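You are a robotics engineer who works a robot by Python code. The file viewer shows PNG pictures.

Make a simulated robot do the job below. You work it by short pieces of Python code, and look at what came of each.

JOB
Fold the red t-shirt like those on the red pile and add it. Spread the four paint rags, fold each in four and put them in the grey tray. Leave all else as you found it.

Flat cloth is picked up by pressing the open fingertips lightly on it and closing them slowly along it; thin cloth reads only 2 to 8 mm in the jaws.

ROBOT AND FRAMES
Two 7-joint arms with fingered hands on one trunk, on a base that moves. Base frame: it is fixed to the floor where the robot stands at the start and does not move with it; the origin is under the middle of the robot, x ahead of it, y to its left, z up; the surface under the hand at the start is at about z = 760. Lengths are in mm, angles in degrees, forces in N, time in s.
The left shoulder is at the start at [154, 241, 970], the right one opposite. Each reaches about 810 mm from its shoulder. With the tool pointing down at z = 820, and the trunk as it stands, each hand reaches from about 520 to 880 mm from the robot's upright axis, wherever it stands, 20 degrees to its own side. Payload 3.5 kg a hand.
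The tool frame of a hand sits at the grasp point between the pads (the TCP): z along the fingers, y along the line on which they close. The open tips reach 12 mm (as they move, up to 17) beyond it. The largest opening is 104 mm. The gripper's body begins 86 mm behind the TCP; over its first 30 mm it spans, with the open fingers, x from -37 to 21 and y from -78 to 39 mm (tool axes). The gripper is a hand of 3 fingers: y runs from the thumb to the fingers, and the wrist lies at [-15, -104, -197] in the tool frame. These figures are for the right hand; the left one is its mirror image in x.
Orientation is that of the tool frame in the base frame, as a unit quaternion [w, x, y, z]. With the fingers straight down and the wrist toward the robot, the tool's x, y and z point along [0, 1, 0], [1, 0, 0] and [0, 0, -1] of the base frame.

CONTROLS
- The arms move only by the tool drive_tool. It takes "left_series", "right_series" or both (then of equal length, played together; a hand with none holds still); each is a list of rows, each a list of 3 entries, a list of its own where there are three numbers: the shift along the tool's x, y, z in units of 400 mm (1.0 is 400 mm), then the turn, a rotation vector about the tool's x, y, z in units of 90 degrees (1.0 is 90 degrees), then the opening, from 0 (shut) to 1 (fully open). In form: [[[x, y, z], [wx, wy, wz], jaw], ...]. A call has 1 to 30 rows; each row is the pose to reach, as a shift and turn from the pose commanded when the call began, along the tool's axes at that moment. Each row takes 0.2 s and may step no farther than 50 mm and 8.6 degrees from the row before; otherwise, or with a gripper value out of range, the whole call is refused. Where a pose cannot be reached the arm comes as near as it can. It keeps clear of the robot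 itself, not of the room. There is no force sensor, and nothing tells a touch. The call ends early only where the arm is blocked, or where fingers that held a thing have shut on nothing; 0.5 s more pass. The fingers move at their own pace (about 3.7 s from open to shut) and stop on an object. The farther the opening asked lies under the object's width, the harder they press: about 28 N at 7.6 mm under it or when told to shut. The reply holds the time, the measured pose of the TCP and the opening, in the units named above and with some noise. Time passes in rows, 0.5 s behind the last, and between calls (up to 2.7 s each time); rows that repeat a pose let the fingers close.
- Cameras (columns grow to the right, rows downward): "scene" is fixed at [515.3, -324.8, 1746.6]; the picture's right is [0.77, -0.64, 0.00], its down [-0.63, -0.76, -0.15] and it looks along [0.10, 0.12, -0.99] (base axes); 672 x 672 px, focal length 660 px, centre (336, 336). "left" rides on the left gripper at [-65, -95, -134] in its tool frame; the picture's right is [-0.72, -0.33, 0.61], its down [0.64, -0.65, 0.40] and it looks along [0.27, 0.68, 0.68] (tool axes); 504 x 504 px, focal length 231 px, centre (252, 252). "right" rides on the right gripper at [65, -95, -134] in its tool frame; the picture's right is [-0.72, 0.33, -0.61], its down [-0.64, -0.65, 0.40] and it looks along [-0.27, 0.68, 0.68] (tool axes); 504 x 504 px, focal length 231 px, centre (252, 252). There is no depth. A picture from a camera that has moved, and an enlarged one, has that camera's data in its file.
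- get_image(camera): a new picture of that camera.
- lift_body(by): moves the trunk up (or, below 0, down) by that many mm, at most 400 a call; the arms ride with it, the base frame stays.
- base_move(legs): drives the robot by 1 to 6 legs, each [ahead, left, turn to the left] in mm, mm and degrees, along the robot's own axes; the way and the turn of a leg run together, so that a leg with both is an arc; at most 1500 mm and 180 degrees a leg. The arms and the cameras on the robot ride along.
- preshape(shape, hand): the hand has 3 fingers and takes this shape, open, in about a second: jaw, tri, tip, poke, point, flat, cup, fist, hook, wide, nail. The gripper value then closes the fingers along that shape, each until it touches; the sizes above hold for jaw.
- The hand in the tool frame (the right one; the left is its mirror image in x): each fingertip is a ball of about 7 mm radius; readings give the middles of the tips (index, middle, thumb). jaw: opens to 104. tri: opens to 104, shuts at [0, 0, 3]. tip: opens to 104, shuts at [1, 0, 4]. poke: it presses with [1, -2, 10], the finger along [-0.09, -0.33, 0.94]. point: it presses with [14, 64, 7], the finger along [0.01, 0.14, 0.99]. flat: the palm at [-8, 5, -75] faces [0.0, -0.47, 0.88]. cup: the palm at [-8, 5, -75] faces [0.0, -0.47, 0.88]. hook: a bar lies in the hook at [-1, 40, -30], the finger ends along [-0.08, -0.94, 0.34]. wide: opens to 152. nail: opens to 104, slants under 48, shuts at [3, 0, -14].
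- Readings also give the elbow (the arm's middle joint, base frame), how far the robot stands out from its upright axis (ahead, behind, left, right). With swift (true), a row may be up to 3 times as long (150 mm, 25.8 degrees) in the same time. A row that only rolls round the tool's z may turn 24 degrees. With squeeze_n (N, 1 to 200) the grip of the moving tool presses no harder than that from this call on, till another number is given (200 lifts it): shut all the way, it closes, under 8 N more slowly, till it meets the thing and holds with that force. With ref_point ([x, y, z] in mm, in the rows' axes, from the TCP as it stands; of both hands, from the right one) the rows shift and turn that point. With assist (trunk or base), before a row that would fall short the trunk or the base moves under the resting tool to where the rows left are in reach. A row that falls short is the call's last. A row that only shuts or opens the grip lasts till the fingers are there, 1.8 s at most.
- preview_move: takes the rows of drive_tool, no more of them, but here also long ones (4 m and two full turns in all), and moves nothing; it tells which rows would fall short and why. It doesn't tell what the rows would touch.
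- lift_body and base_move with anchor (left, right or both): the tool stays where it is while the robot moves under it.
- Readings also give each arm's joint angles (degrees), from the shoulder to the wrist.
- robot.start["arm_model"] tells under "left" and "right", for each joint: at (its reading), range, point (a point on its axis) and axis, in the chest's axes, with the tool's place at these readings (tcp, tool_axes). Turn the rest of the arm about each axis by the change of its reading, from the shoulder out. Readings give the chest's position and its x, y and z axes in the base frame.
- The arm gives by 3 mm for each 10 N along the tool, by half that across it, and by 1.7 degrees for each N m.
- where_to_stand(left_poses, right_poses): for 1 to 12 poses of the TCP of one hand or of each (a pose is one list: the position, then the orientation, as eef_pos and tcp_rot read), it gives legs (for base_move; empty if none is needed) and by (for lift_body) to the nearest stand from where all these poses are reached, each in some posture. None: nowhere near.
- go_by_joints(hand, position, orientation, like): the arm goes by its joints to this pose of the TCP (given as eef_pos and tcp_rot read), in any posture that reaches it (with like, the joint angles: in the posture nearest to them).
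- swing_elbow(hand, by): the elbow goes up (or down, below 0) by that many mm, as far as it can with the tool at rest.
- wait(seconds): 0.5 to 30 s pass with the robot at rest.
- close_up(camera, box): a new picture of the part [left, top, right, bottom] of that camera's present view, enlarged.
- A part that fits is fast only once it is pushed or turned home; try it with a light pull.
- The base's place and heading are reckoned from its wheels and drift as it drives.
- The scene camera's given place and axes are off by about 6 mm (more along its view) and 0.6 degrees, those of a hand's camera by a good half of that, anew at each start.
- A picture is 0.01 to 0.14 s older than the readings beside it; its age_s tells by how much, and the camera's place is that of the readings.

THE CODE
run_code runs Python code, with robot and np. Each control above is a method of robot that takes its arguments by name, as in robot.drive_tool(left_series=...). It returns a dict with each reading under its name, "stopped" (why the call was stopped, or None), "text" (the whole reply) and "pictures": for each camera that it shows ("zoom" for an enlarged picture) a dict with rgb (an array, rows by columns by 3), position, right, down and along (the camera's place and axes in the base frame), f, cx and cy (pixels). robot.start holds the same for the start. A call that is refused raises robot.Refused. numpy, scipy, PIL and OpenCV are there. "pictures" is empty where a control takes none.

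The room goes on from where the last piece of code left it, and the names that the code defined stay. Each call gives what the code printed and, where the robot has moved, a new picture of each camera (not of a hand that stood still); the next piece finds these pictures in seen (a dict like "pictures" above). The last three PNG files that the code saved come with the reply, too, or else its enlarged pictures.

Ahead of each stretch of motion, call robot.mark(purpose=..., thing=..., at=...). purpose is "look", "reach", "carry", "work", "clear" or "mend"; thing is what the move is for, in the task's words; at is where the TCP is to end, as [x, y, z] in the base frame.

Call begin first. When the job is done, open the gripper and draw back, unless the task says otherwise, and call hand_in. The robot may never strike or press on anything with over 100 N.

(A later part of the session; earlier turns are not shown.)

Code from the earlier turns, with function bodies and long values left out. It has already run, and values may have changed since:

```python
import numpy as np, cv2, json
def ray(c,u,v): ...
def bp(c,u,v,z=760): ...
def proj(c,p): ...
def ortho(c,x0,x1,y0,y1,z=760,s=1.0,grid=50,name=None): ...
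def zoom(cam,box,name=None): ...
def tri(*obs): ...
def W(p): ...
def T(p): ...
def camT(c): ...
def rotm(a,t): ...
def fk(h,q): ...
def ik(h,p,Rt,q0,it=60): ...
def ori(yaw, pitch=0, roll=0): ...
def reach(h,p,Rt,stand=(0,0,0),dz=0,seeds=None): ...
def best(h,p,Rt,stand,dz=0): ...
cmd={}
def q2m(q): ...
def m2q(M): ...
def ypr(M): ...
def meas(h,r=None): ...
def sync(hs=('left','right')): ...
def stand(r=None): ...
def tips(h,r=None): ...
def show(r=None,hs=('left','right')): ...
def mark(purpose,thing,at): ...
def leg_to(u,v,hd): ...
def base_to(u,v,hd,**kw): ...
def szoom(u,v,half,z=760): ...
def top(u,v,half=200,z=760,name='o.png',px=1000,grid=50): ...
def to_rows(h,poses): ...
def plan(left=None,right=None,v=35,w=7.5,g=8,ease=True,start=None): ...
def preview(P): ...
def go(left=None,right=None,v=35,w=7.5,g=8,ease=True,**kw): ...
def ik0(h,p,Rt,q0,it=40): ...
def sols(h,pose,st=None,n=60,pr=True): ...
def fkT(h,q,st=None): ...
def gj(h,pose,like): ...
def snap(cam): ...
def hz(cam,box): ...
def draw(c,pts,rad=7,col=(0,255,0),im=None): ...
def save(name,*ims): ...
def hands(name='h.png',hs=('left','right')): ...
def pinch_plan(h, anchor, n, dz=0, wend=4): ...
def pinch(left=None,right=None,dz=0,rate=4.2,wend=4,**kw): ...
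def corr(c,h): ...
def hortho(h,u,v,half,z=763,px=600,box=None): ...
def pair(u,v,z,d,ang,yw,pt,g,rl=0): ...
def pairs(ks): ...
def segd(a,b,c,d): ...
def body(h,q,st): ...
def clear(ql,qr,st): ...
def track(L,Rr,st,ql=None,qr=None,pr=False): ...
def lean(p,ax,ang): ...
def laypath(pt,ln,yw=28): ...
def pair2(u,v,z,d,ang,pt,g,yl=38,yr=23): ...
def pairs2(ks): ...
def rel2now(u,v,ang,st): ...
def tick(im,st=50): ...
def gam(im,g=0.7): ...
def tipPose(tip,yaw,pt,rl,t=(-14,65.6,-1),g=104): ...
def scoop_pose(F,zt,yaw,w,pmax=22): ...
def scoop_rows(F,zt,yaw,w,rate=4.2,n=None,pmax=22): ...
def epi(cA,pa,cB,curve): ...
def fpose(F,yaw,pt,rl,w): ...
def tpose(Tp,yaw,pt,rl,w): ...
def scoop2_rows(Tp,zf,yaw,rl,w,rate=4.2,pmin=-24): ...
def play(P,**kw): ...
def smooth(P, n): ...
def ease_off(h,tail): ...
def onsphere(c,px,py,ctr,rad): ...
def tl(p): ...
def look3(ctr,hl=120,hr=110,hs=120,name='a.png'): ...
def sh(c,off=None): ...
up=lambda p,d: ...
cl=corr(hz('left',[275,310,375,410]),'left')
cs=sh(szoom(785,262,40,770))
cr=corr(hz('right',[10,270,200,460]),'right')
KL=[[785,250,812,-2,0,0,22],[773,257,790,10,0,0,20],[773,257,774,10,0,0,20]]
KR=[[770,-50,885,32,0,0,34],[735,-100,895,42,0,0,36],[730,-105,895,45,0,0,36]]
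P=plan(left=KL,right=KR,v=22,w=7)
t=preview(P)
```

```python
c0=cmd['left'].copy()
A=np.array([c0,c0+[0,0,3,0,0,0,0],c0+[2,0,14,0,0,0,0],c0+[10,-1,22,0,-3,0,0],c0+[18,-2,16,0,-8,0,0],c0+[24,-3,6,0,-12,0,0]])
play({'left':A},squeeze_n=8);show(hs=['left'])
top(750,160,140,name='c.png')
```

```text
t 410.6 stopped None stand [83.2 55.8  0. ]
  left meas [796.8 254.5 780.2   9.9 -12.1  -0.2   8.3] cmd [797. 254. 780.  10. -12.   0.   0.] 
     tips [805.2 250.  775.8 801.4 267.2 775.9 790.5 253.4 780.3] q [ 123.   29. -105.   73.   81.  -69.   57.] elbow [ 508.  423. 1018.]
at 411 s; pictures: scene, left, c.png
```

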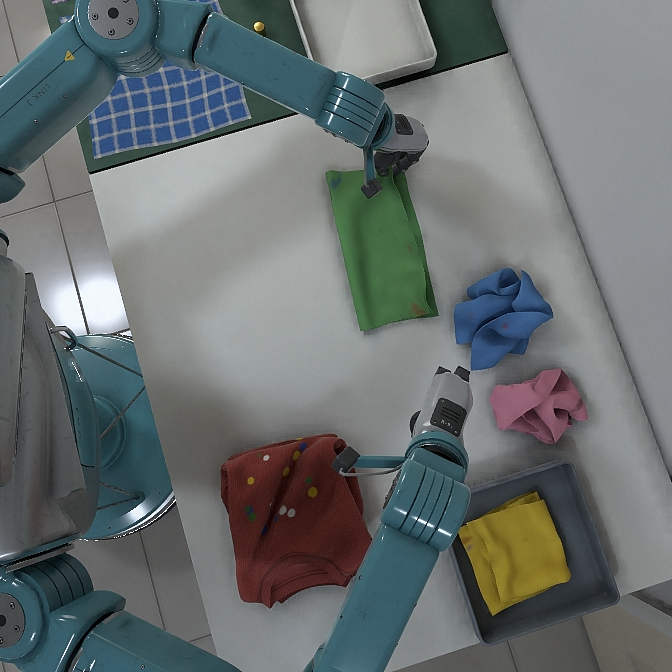

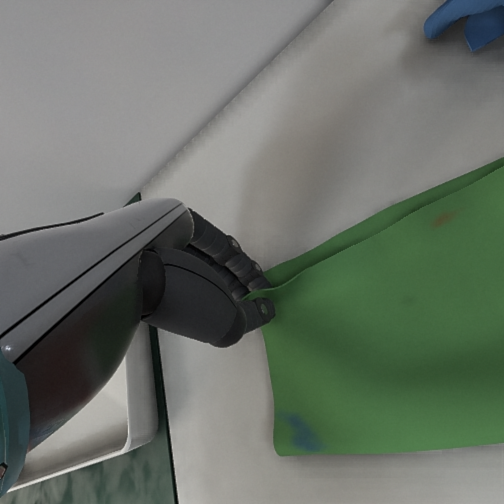

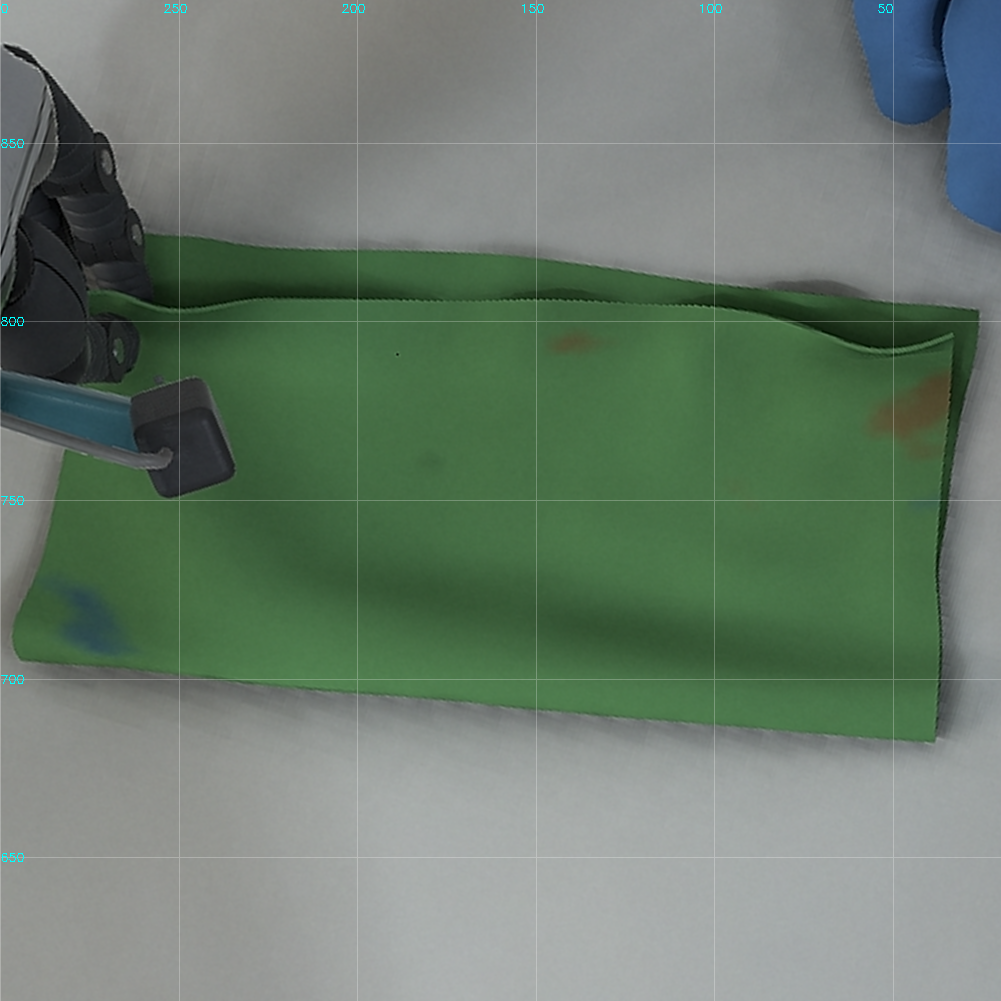

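```python
KL=[[804,255,780,10,-8,0,18],[822,257,776,8,0,0,22],[838,258,781,4,0,0,22],[830,240,820,-10,0,0,26],[775,120,845,-65,0,0,32],[746,45,800,-95,-1.3,0,34]]
P=plan(left=KL,v=24,w=7.5,g=6);t=preview(P);print(t[:100],track(P['left'],[cmd['right']]*len(P['left']),stand()))
if 'short' not in t:
    mark('reach','green rag',[746,45,769.3])
    play(P);show(hs=['left'])
    save('b.png',hortho('left',745,45,70,z=764),hortho('right',745,45,70,z=764,box=[90,130,230,270]))
```

```text
every row is in reach
left fingertips at the last pose, as now bent (base frame): [[696.0, -251.0, 7 (0, 28, 89)
t 415.4 stopped None stand [83.2 55.8  0. ]
  left meas [745.7  44.3 800.5 -94.8  -1.1  -0.2  33.6] cmd [746.   45.  800.  -95.   -1.3   0.   34. ] 
     tips [738.   21.4 796.3 755.1  20.7 796.2 747.9  69.  797. ] q [112.   5. -82.  45. 114. -75. -58.] elbow [537. 297. 977.]
at 415 s; pictures: scene, left, b.png
```

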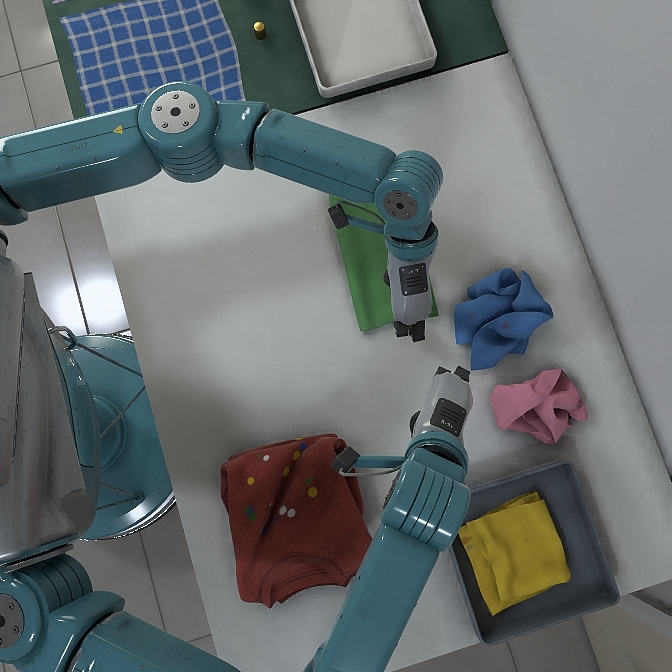

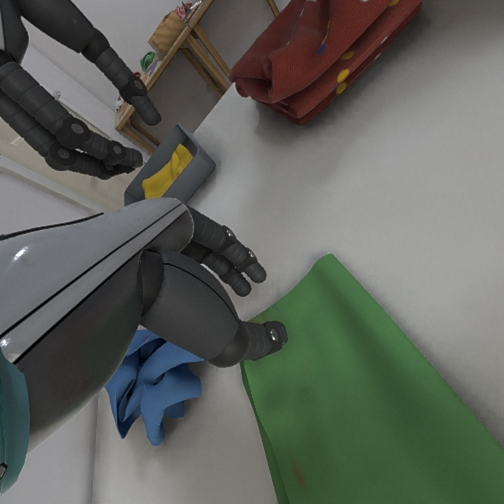

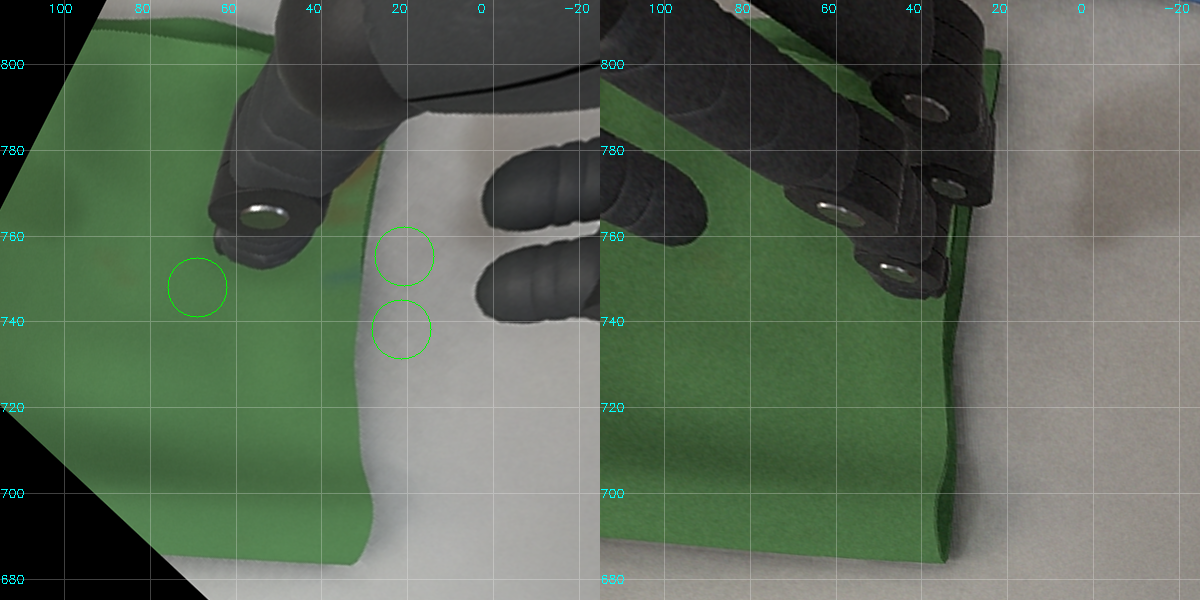

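```python
go(left=[[746,45,769.3,-95,-1.6,0,35]],v=18);show(hs=['left'])
r=pinch(left=-1,dz=-0.4,squeeze_n=12);show(hs=['left'])
mark('work','green rag',[762,220,790])
play({'left':ease_off('left',[(0,2,16),(0.5,7,30),(1,14,42)])});show(hs=['left'])
c=snap('right');p=proj(c,np.array([745,65,795.]))
cr=corr(hz('right',[p[0]-60,p[1]-50,p[0]+60,p[1]+70]),'right')
save('a.png',gam(cr['rgb'],0.6),gam(hz('left',[150,185,370,405])['rgb'],0.8));top(750,160,150,name='c.png')
```

```text
t 416.3 stopped None stand [83.2 55.8  0. ]
  left meas [745.7  44.6 772.9 -95.2  -1.3   0.   35.2] cmd [746.   45.  769.3 -95.   -1.6   0.   35. ] 
     tips [737.9  21.8 768.7 754.7  20.4 768.3 748.3  71.  769.9] q [108.   5. -82.  45. 113. -74. -60.] elbow [537. 297. 961.]
t 418.6 stopped None stand [83.2 55.9  0. ]
  left meas [747.1  60.4 771.3 -95.2  -1.5  -0.1  12. ] cmd [747.4  60.4 769.3 -95.   -1.6   0.    0. ] 
     tips [741.4  52.  768.6 756.2  49.2 768.7 746.4  65.1 771.8] q [108.   7. -82.  46. 112. -74. -60.] elbow [537. 309. 960.]
t 420.1 stopped None stand [83.2 55.8  0. ]
  left meas [748.6  74.9 812.3 -95.1  -1.6  -0.1   9. ] cmd [748.4  74.4 811.3 -95.   -1.6   0.    0. ] 
     tips [742.2  66.4 809.  757.7  66.3 810.1 748.9  79.9 810.7] q [113.   9. -82.  48. 116. -77. -59.] elbow [537. 320. 983.]
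at 420 s; pictures: scene, left, a.png, c.png
```

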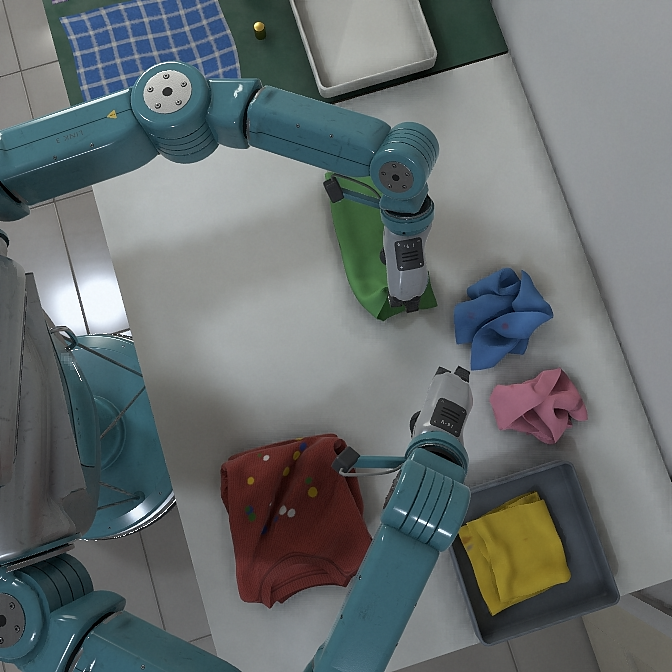

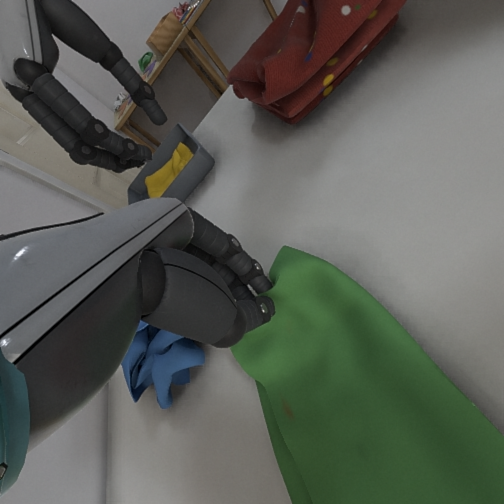

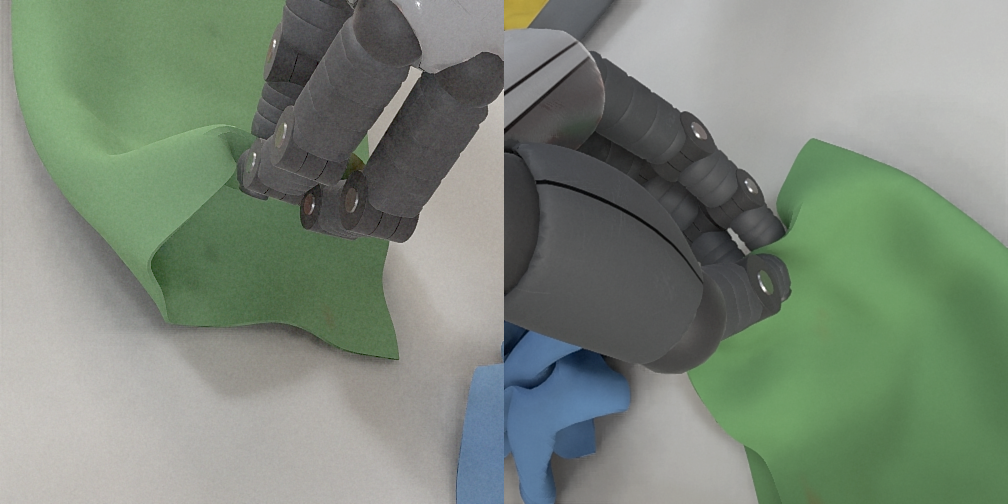

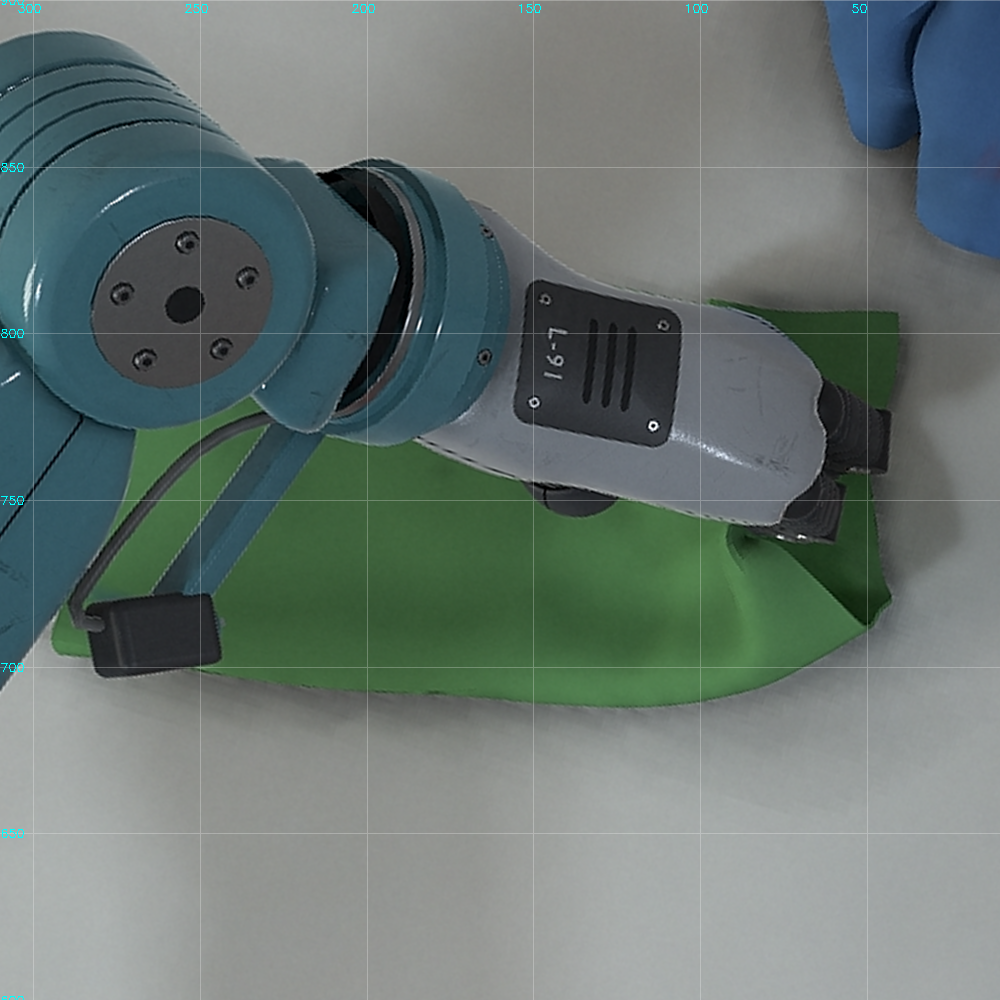

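```python
mark('mend','green rag',[748,60,795])
KL=[[745,86,796,-95,-1.6,0,0],[742,90,781,-95,-1.6,0,0],[742,84,783,-95,-1.6,0,20],[745,66,800,-95,-1.6,0,38]]
P=plan(left=KL,v=16,g=6);play(P);show(hs=['left'])
c=snap('right');p=proj(c,np.array([745,55,770.]))
cr=corr(hz('right',[p[0]-70,p[1]-70,p[0]+70,p[1]+70]),'right')
save('a.png',gam(cr['rgb'],0.6));save('b.png',hortho('left',745,55,70,z=764),hortho('right',745,55,70,z=764,box=[90,130,230,270]))
```

```text
t 422.4 stopped None stand [83.2 55.8  0. ]
  left meas [745.1  66.1 800.4 -95.2  -1.6  -0.1  37. ] cmd [745.   66.  800.  -95.   -1.6   0.   38. ] 
     tips [736.7  40.2 795.3 753.9  39.5 796.2 748.1  91.7 797.8] q [111.   9. -82.  49. 114. -76. -58.] elbow [537. 318. 975.]
at 422 s; pictures: scene, left, a.png, b.png
```

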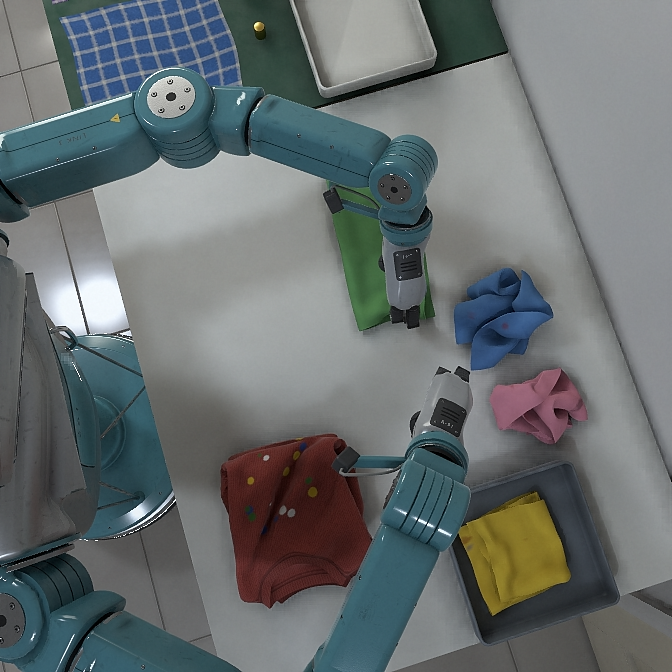

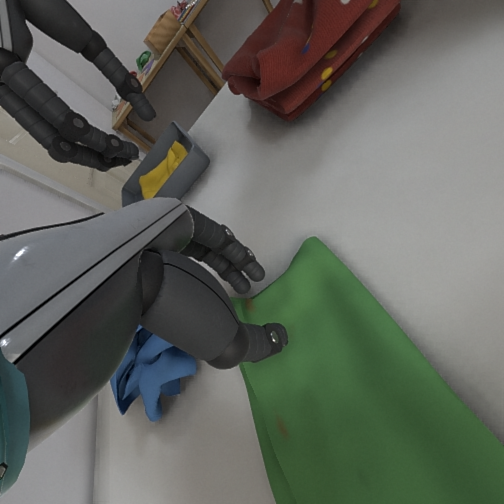

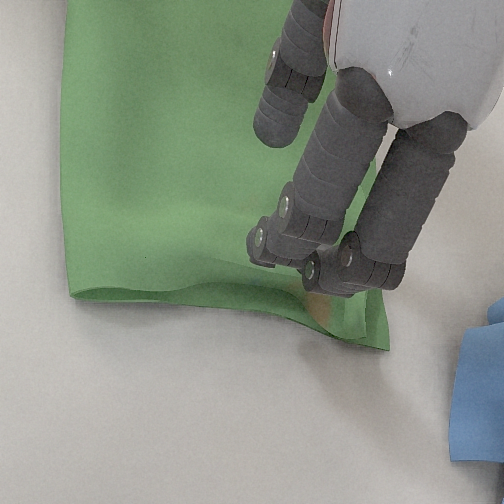

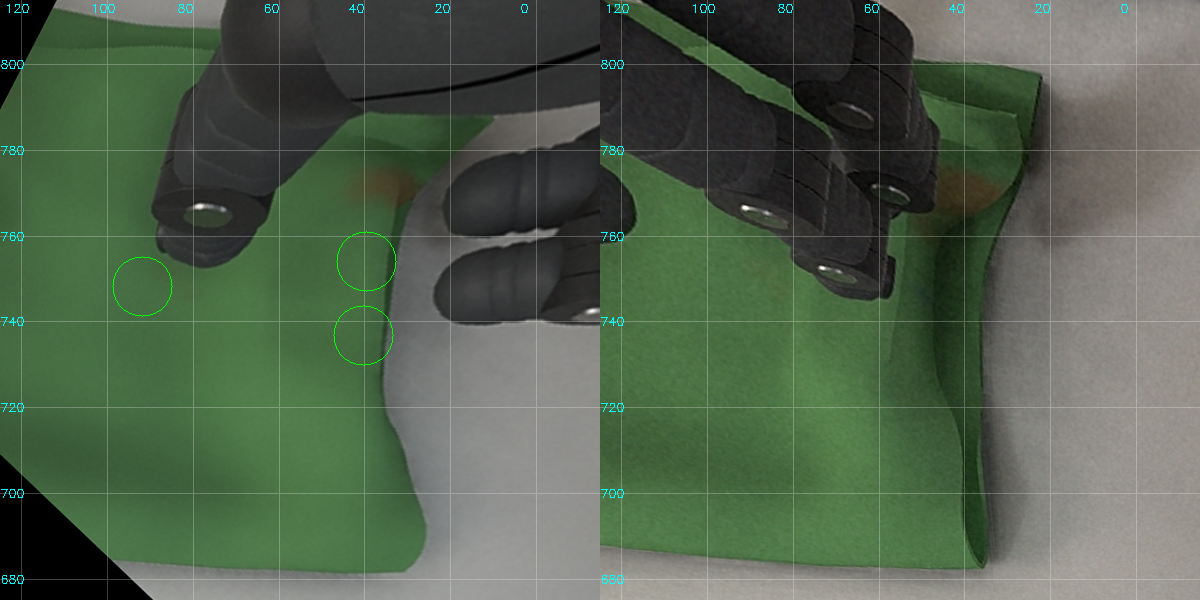

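```python
cs=sh(szoom(770,35,45,770),np.array([1,-4,0]));cl=corr(hz('left',[205,225,325,345]),'left');cr=corr(hz('right',[150,185,225,260]),'right')
save('a.png',gam(cl['rgb'],0.7),gam(cr['rgb'],0.55),gam(cs['rgb'],0.7))
```

```text
at 422 s; pictures: a.png
```

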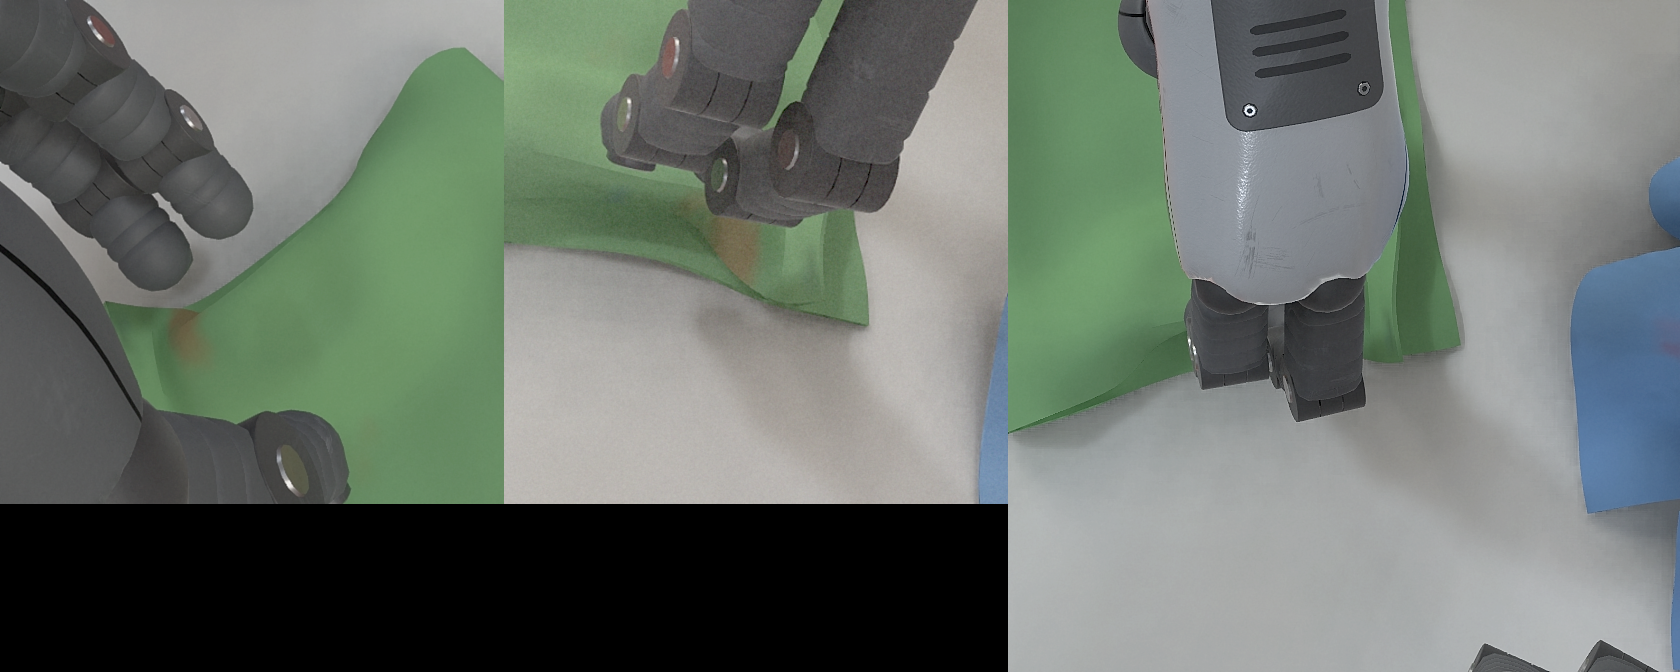

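```python
go(left=[[747,55,786,-94,-1,0,44],[747,55,769,-94,-1,0,44]],v=18);show(hs=['left'])
c0=cmd['left'].copy();A=pinch_plan('left',-1,11,dz=-0.8)
play({'left':A[:5]},squeeze_n=12)
a=gam(hz('right',[130,165,230,265])['rgb'],0.55);show(hs=['left'])
play({'left':A[5:]});show(hs=['left'])
b=gam(hz('right',[130,165,230,265])['rgb'],0.55)
save('a.png',a,b,gam(hz('left',[190,210,350,370])['rgb'],0.8))
```

```text
t 423.4 stopped None stand [83.2 55.8  0. ]
  left meas [747.2  54.8 772.6 -94.1  -0.8  -0.1  43.9] cmd [747.  55. 769. -94.  -1.   0.  44.] 
     tips [738.9  27.3 768.6 755.1  24.8 768.2 750.5  84.2 770.6] q [109.   7. -84.  47. 115. -72. -59.] elbow [537. 310. 963.]
t 424.9 stopped None stand [83.2 55.8  0. ]
  left meas [747.9  64.1 770.9 -94.1  -0.7  -0.   19.3] cmd [747.7  65.  768.8 -94.   -1.    0.   24. ] 
     tips [741.   52.8 769.3 757.8  47.9 768.5 747.7  71.9 771.1] q [109.   9. -84.  48. 115. -72. -59.] elbow [537. 318. 961.]
t 427.2 stopped None stand [83.2 55.8  0. ]
  left meas [748.   73.8 771.1 -94.1  -0.8   0.   12.7] cmd [748.4  74.9 768.5 -94.   -1.    0.    0. ] 
     tips [741.   64.2 769.3 757.4  62.1 767.4 748.4  78.1 770.9] q [109.  10. -84.  50. 114. -72. -59.] elbow [536. 327. 960.]
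at 427 s; pictures: scene, left, a.png
```

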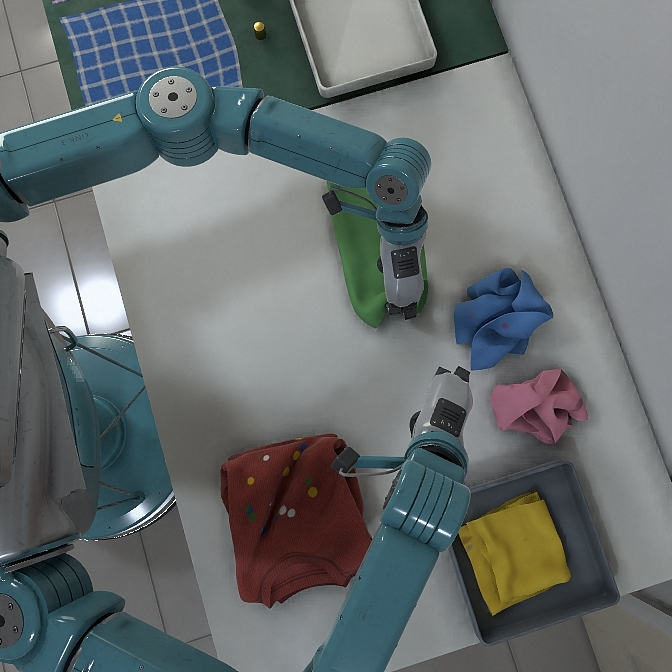

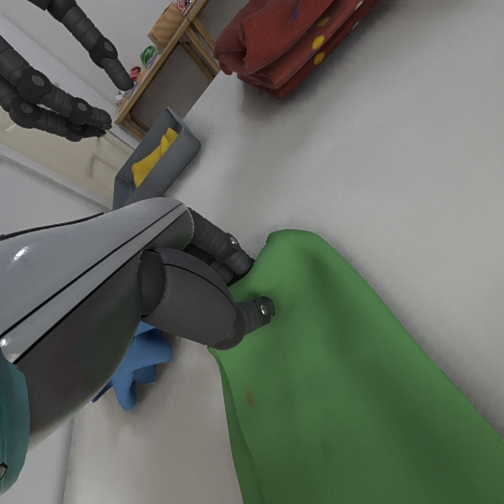

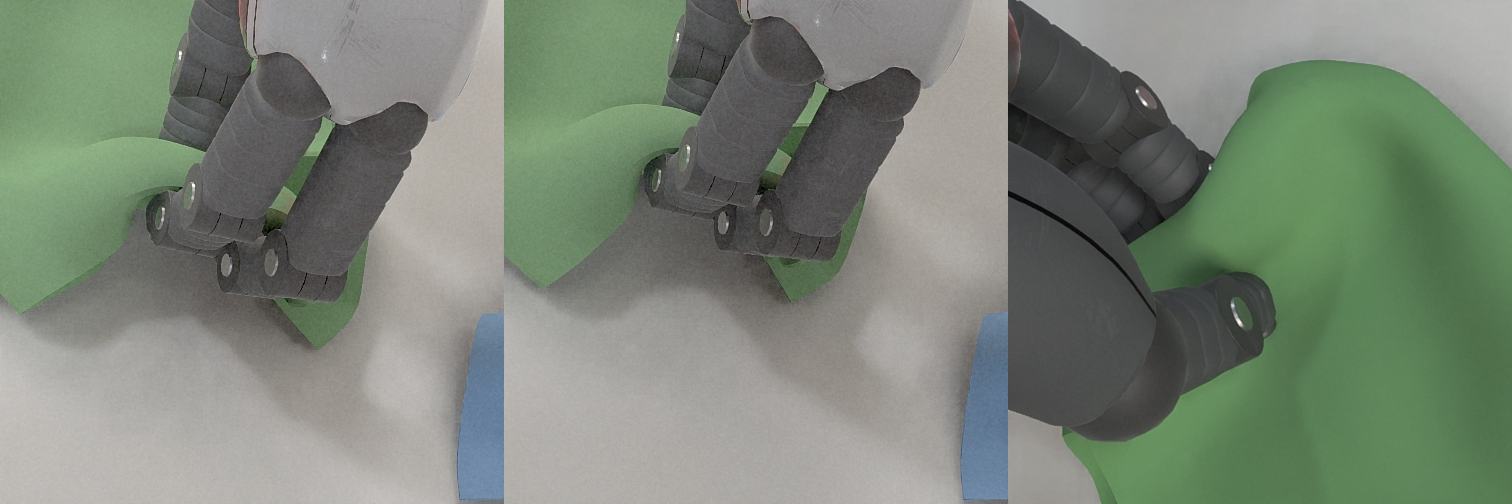

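```python
mark('work','green rag',[762,215,790])
play({'left':ease_off('left',[(0,2,16),(0.5,6,29),(1,12,40)])});show(hs=['left'])
c=snap('right');p=proj(c,np.array([745,75,795.]))
cr=corr(hz('right',[p[0]-60,p[1]-50,p[0]+60,p[1]+70]),'right')
save('a.png',gam(cr['rgb'],0.6),gam(hz('left',[150,185,370,405])['rgb'],0.8));top(750,170,150,name='c.png')
```

```text
t 428.6 stopped None stand [83.2 55.8  0. ]
  left meas [750.1  87.  809.6 -94.   -0.8   0.   12.2] cmd [749.4  86.9 808.5 -94.   -1.    0.    0. ] 
     tips [743.1  77.4 807.8 759.4  75.2 806.3 749.4  93.3 810.5] q [112.  12. -81.  50. 115. -77. -58.] elbow [536. 334. 979.]
at 429 s; pictures: scene, left, a.png, c.png
```

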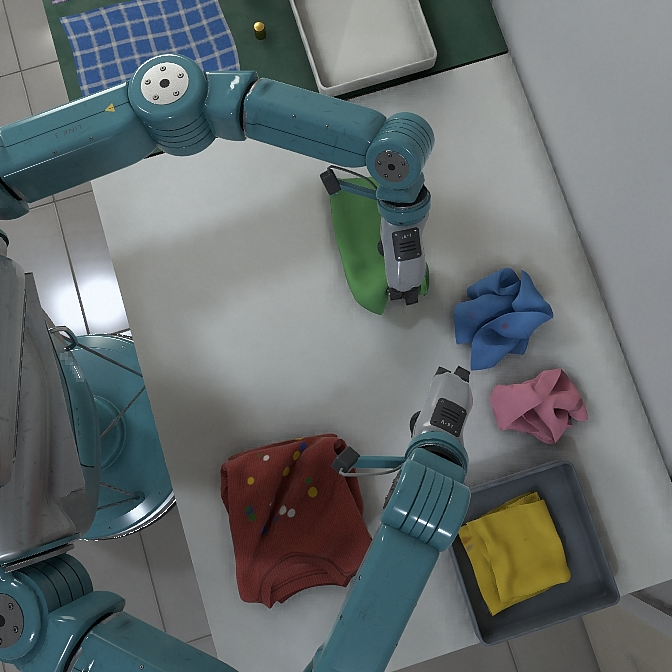

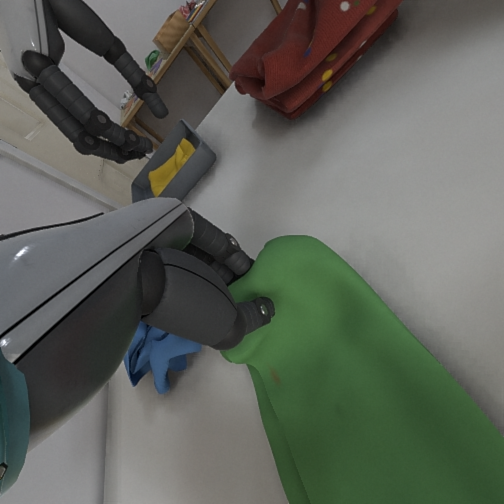

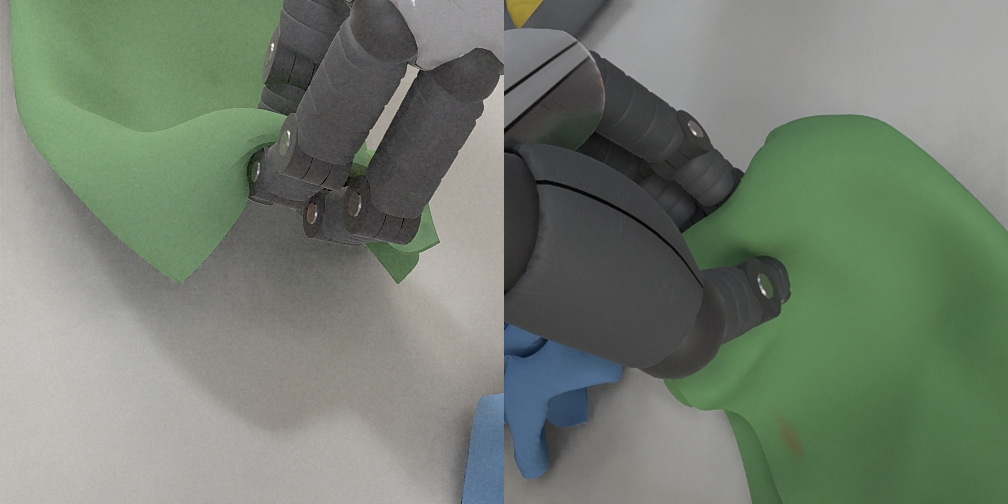

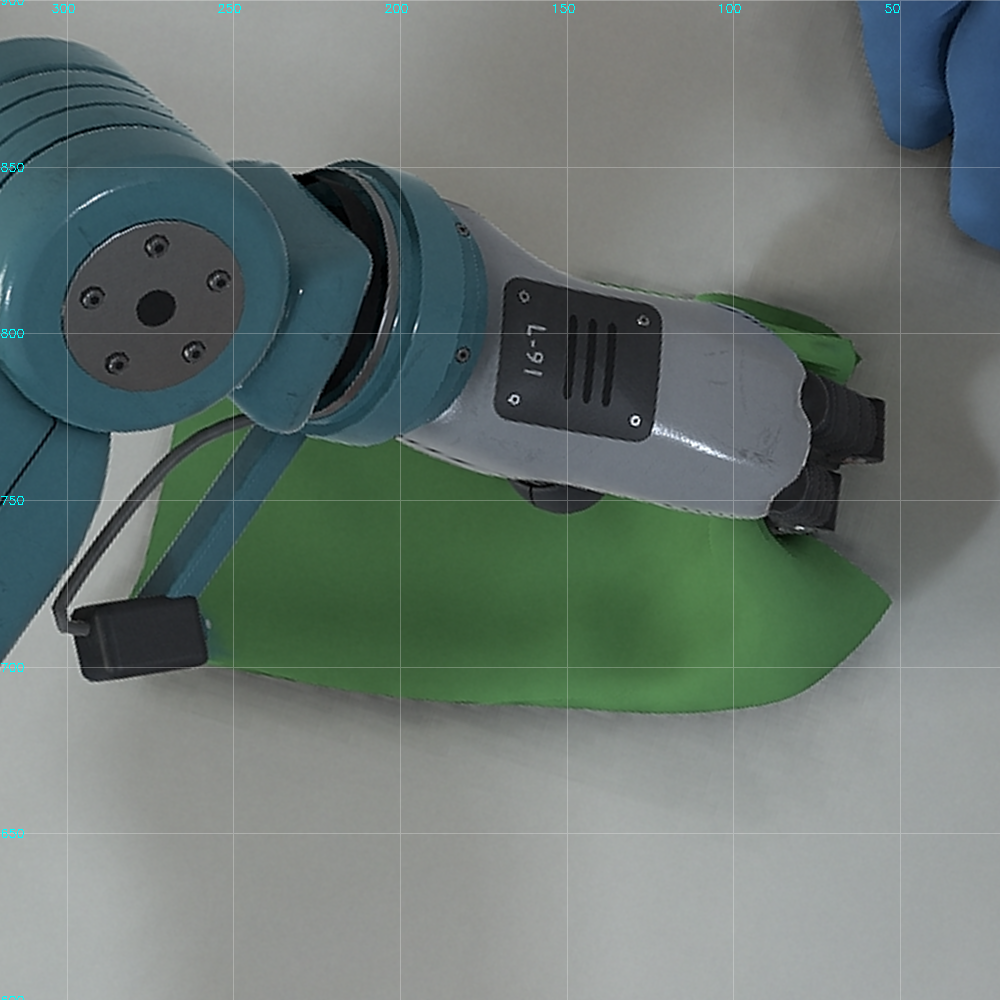

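```python
K=[[752,116,826,-94,3,0,0],[755,150,831,-94,10,0,0],[758,186,817,-94,17,0,0],[760,207,793,-94,22,0,0]]
P=plan(left=K,v=22,w=5);t=preview(P);print(t[:100])
if 'short' not in t:
    play(P);show(hs=['left'])
    c=snap('right');p=proj(c,np.array([755,190,780.]))
    cr=corr(hz('right',[p[0]-50,p[1]-50,p[0]+50,p[1]+50]),'right')
    save('a.png',gam(cr['rgb'],0.55),gam(hz('left',[150,165,410,425])['rgb'],0.8));top(760,200,110,name='c.png')
```

```text
every row is in reach
left fingertips at the last pose, as now bent (base frame): [[771.0, -108.0, 7
t 430.7 stopped None stand [83.2 55.8  0. ]
  left meas [760.  207.2 793.7 -93.9  22.2   0.    9.7] cmd [760. 207. 793. -94.  22.   0.   0.] 
     tips [752.4 197.1 794.7 769.3 195.  795.1 759.4 211.8 790.9] q [100.  28. -67.  44. 129. -84. -82.] elbow [510. 417. 927.]
at 431 s; pictures: scene, left, a.png, c.png
```

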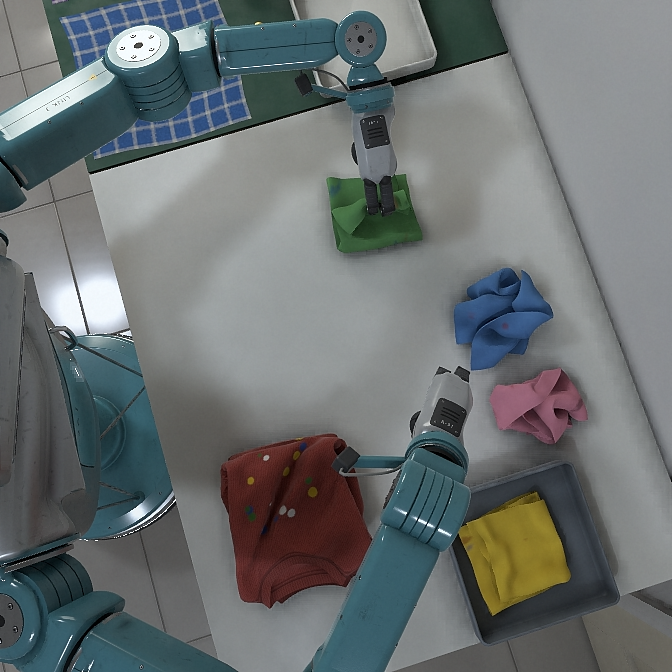

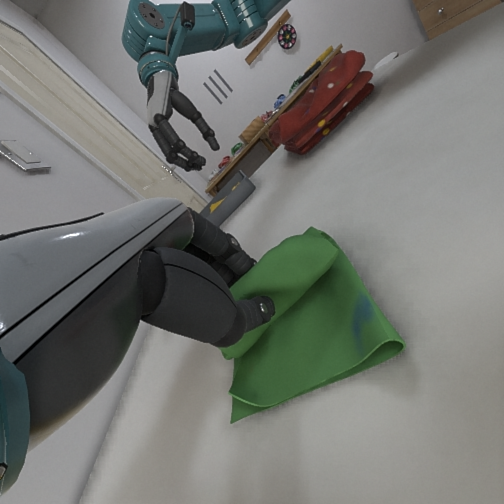

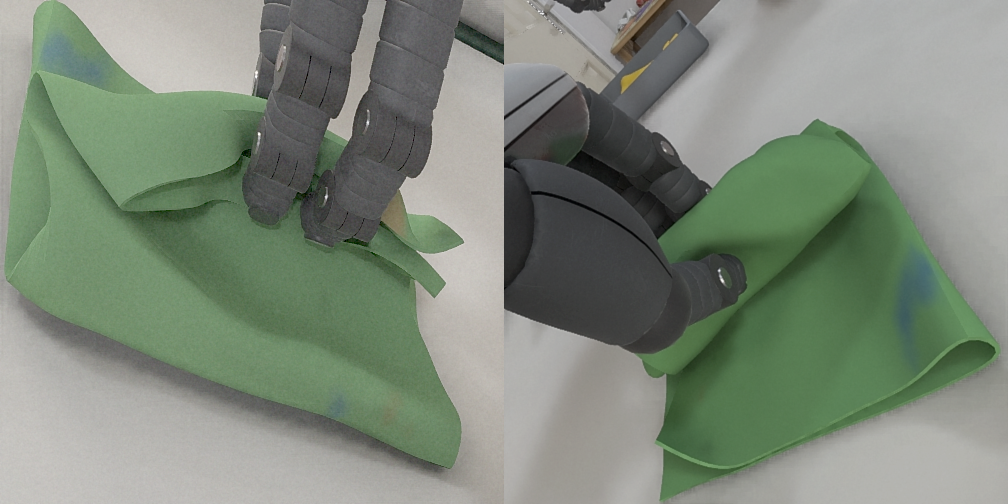

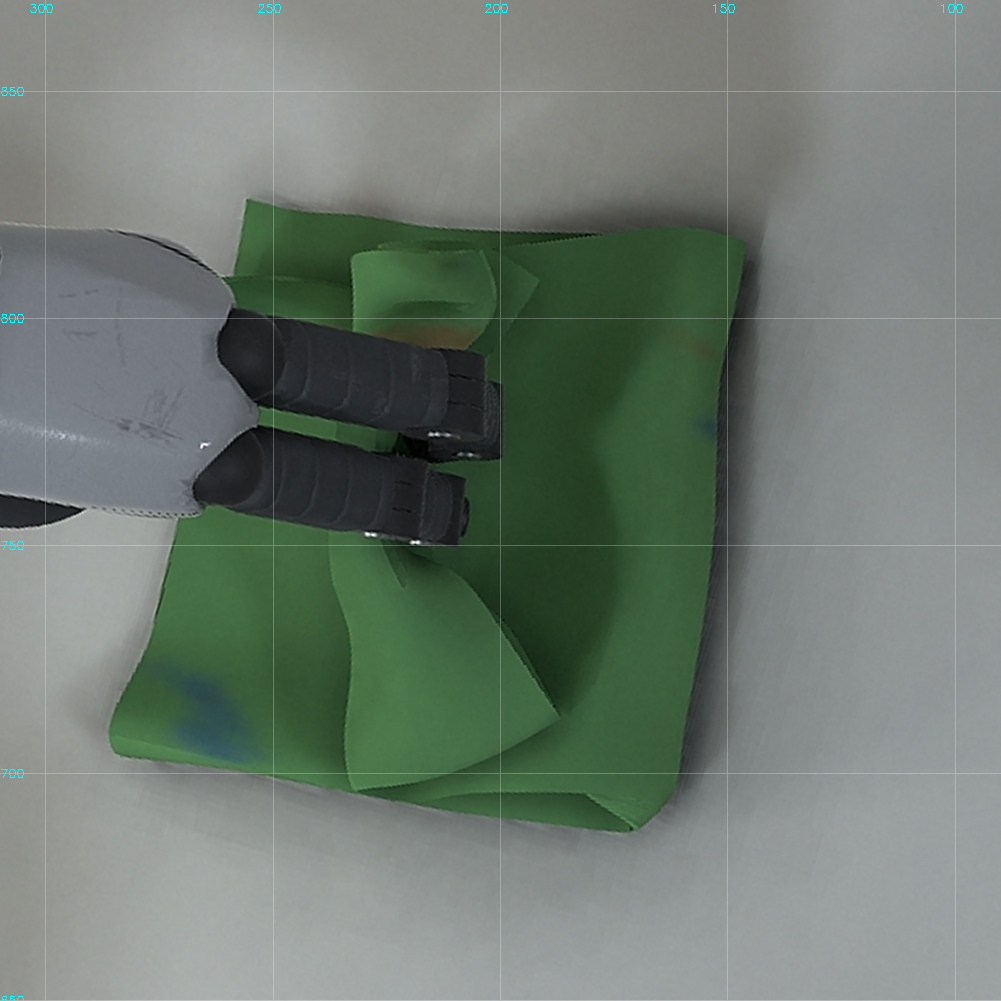

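```python
K=[fpose((759,176,795),-94,5,0,24),fpose((756,173,784),-94,-6,0,32),fpose((752,200,782.5),-94,-6,0,32),fpose((752,240,783),-94,-6,0,32),fpose((756,278,784),-94,-6,0,32),fpose((758,292,805),-92,-3,0,32),[745,350,870,-75,0,0,34]]
print(np.round(K))
P=plan(left=K,v=19,w=6,g=7);t=preview(P);print(t[:100])
if 'short' not in t:
    play(P);show(hs=['left'])
    c=snap('right');p=proj(c,np.array([755,210,780.]))
    cr=corr(hz('right',[p[0]-50,p[1]-50,p[0]+50,p[1]+50]),'right')
    p=proj(snap('left'),np.array([755,210,780.]));cl=corr(hz('left',[p[0]-75,p[1]-75,p[0]+75,p[1]+75]),'left')
    save('a.png',gam(cr['rgb'],0.55),gam(cl['rgb'],0.8));top(760,210,110,name='c.png')
```

```text
[[760. 196. 797. -94.   5.   0.  24.]
 [758. 196. 790. -94.  -6.   0.  32.]
 [754. 223. 789. -94.  -6.   0.  32.]
 [754. 263. 789. -94.  -6.   0.  32.]
 [758. 301. 790. -94.  -6.   0.  32.]
 [759. 315. 810. -92.  -3.   0.  32.]
 [745. 350. 870. -75.   0.   0.  34.]]
every row is in reach
left fingertips at the last pose, as now bent (base frame): [[815.0, 27.0, 867
t 434.5 stopped None stand [83.2 55.8  0. ]
  left meas [745.1 350.3 870.6 -75.   -0.1  -0.   33.1] cmd [745. 350. 870. -75.   0.   0.  34.] 
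     tips [745.9 325.8 866.3 761.5 331.2 866.3 738.9 373.6 867.5] q [118.  46. -80.  61. 118. -85. -58.] elbow [ 465.  496. 1001.]
at 434 s; pictures: scene, left, a.png, c.png
```

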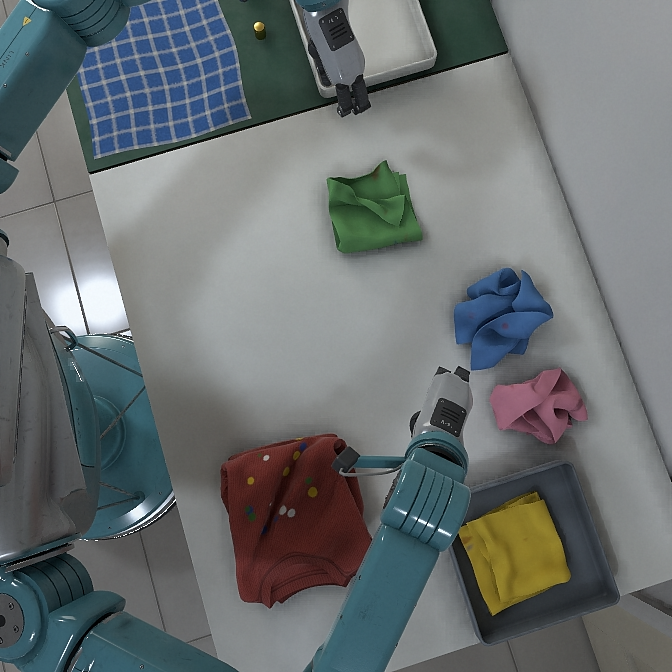

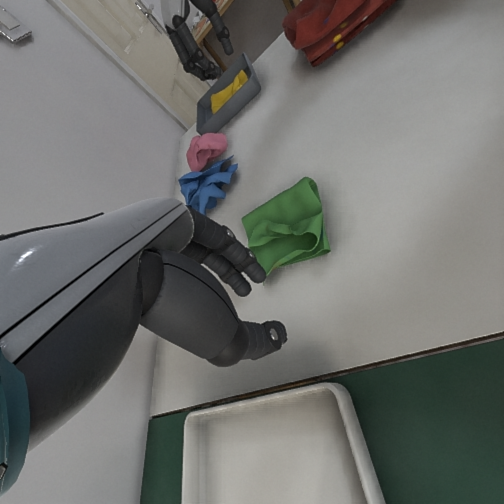

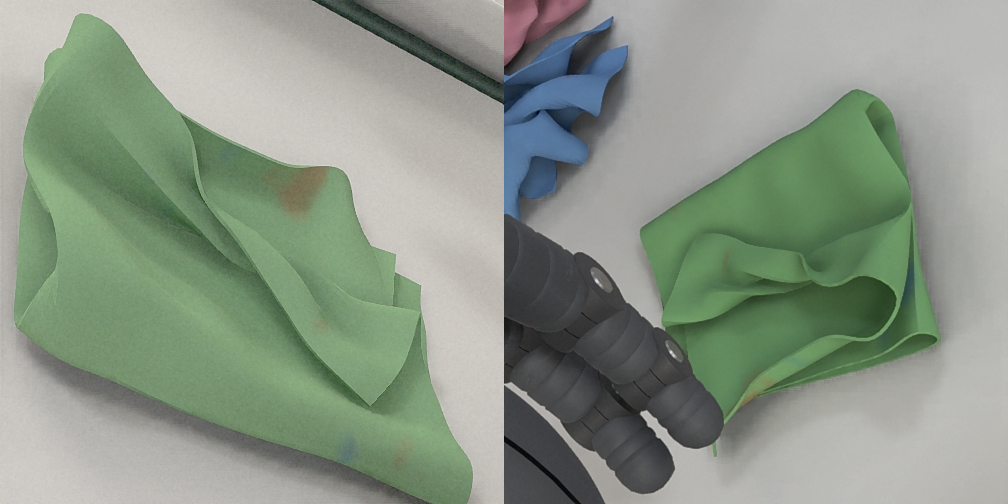

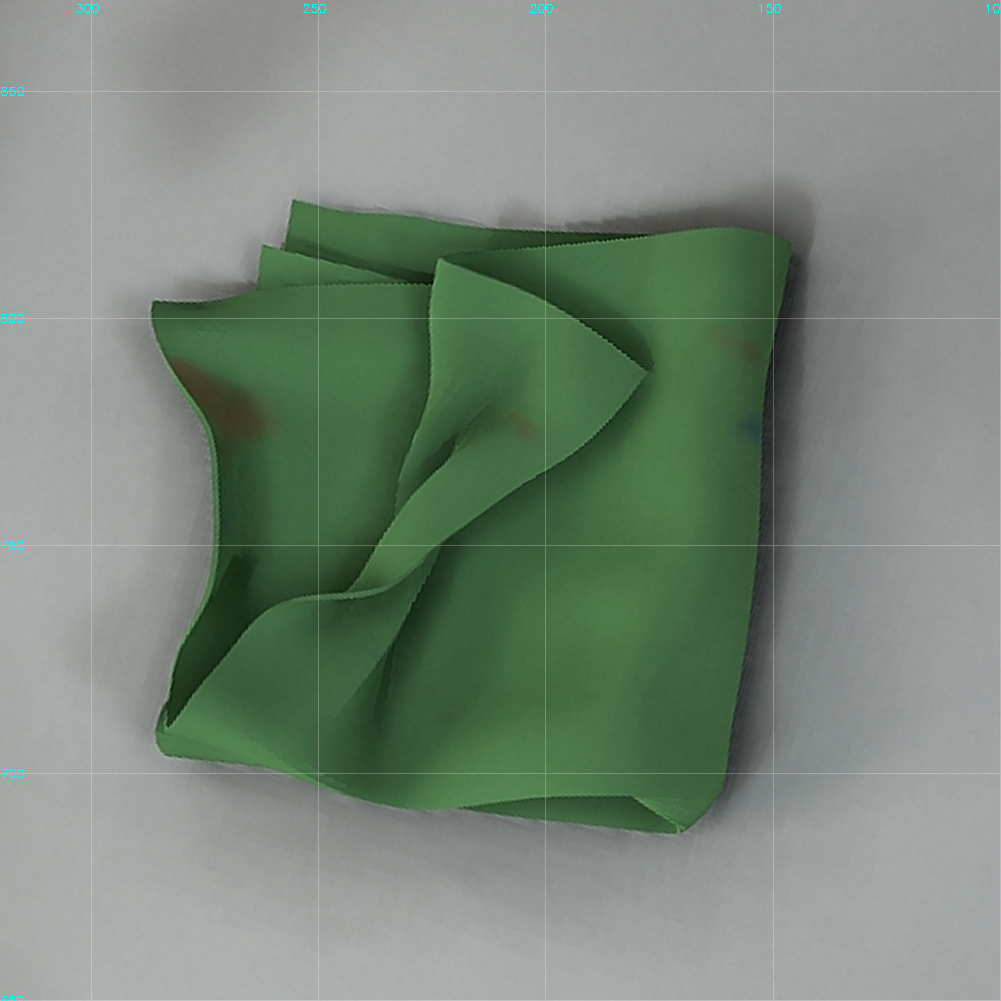

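```python
cs=sh(szoom(775,205,60,780));save('a.png',gam(cs['rgb'],0.7))
for z in(775,785,795,805):
    p=np.array([601+(788-601)*(1746-z)/986,-101+(177+101)*(1746-z)/986-6,z]);print(z,p.round(),proj(cr,p).round(),proj(cl,p).round())
```

```text
775 [785. 167. 775.] [367. 407.] [194. 235.]
785 [783. 164. 785.] [376. 390.] [183. 218.]
795 [781. 161. 795.] [386. 371.] [172. 200.]
805 [779. 158. 805.] [395. 352.] [161. 181.]
at 434 s; pictures: a.png
```

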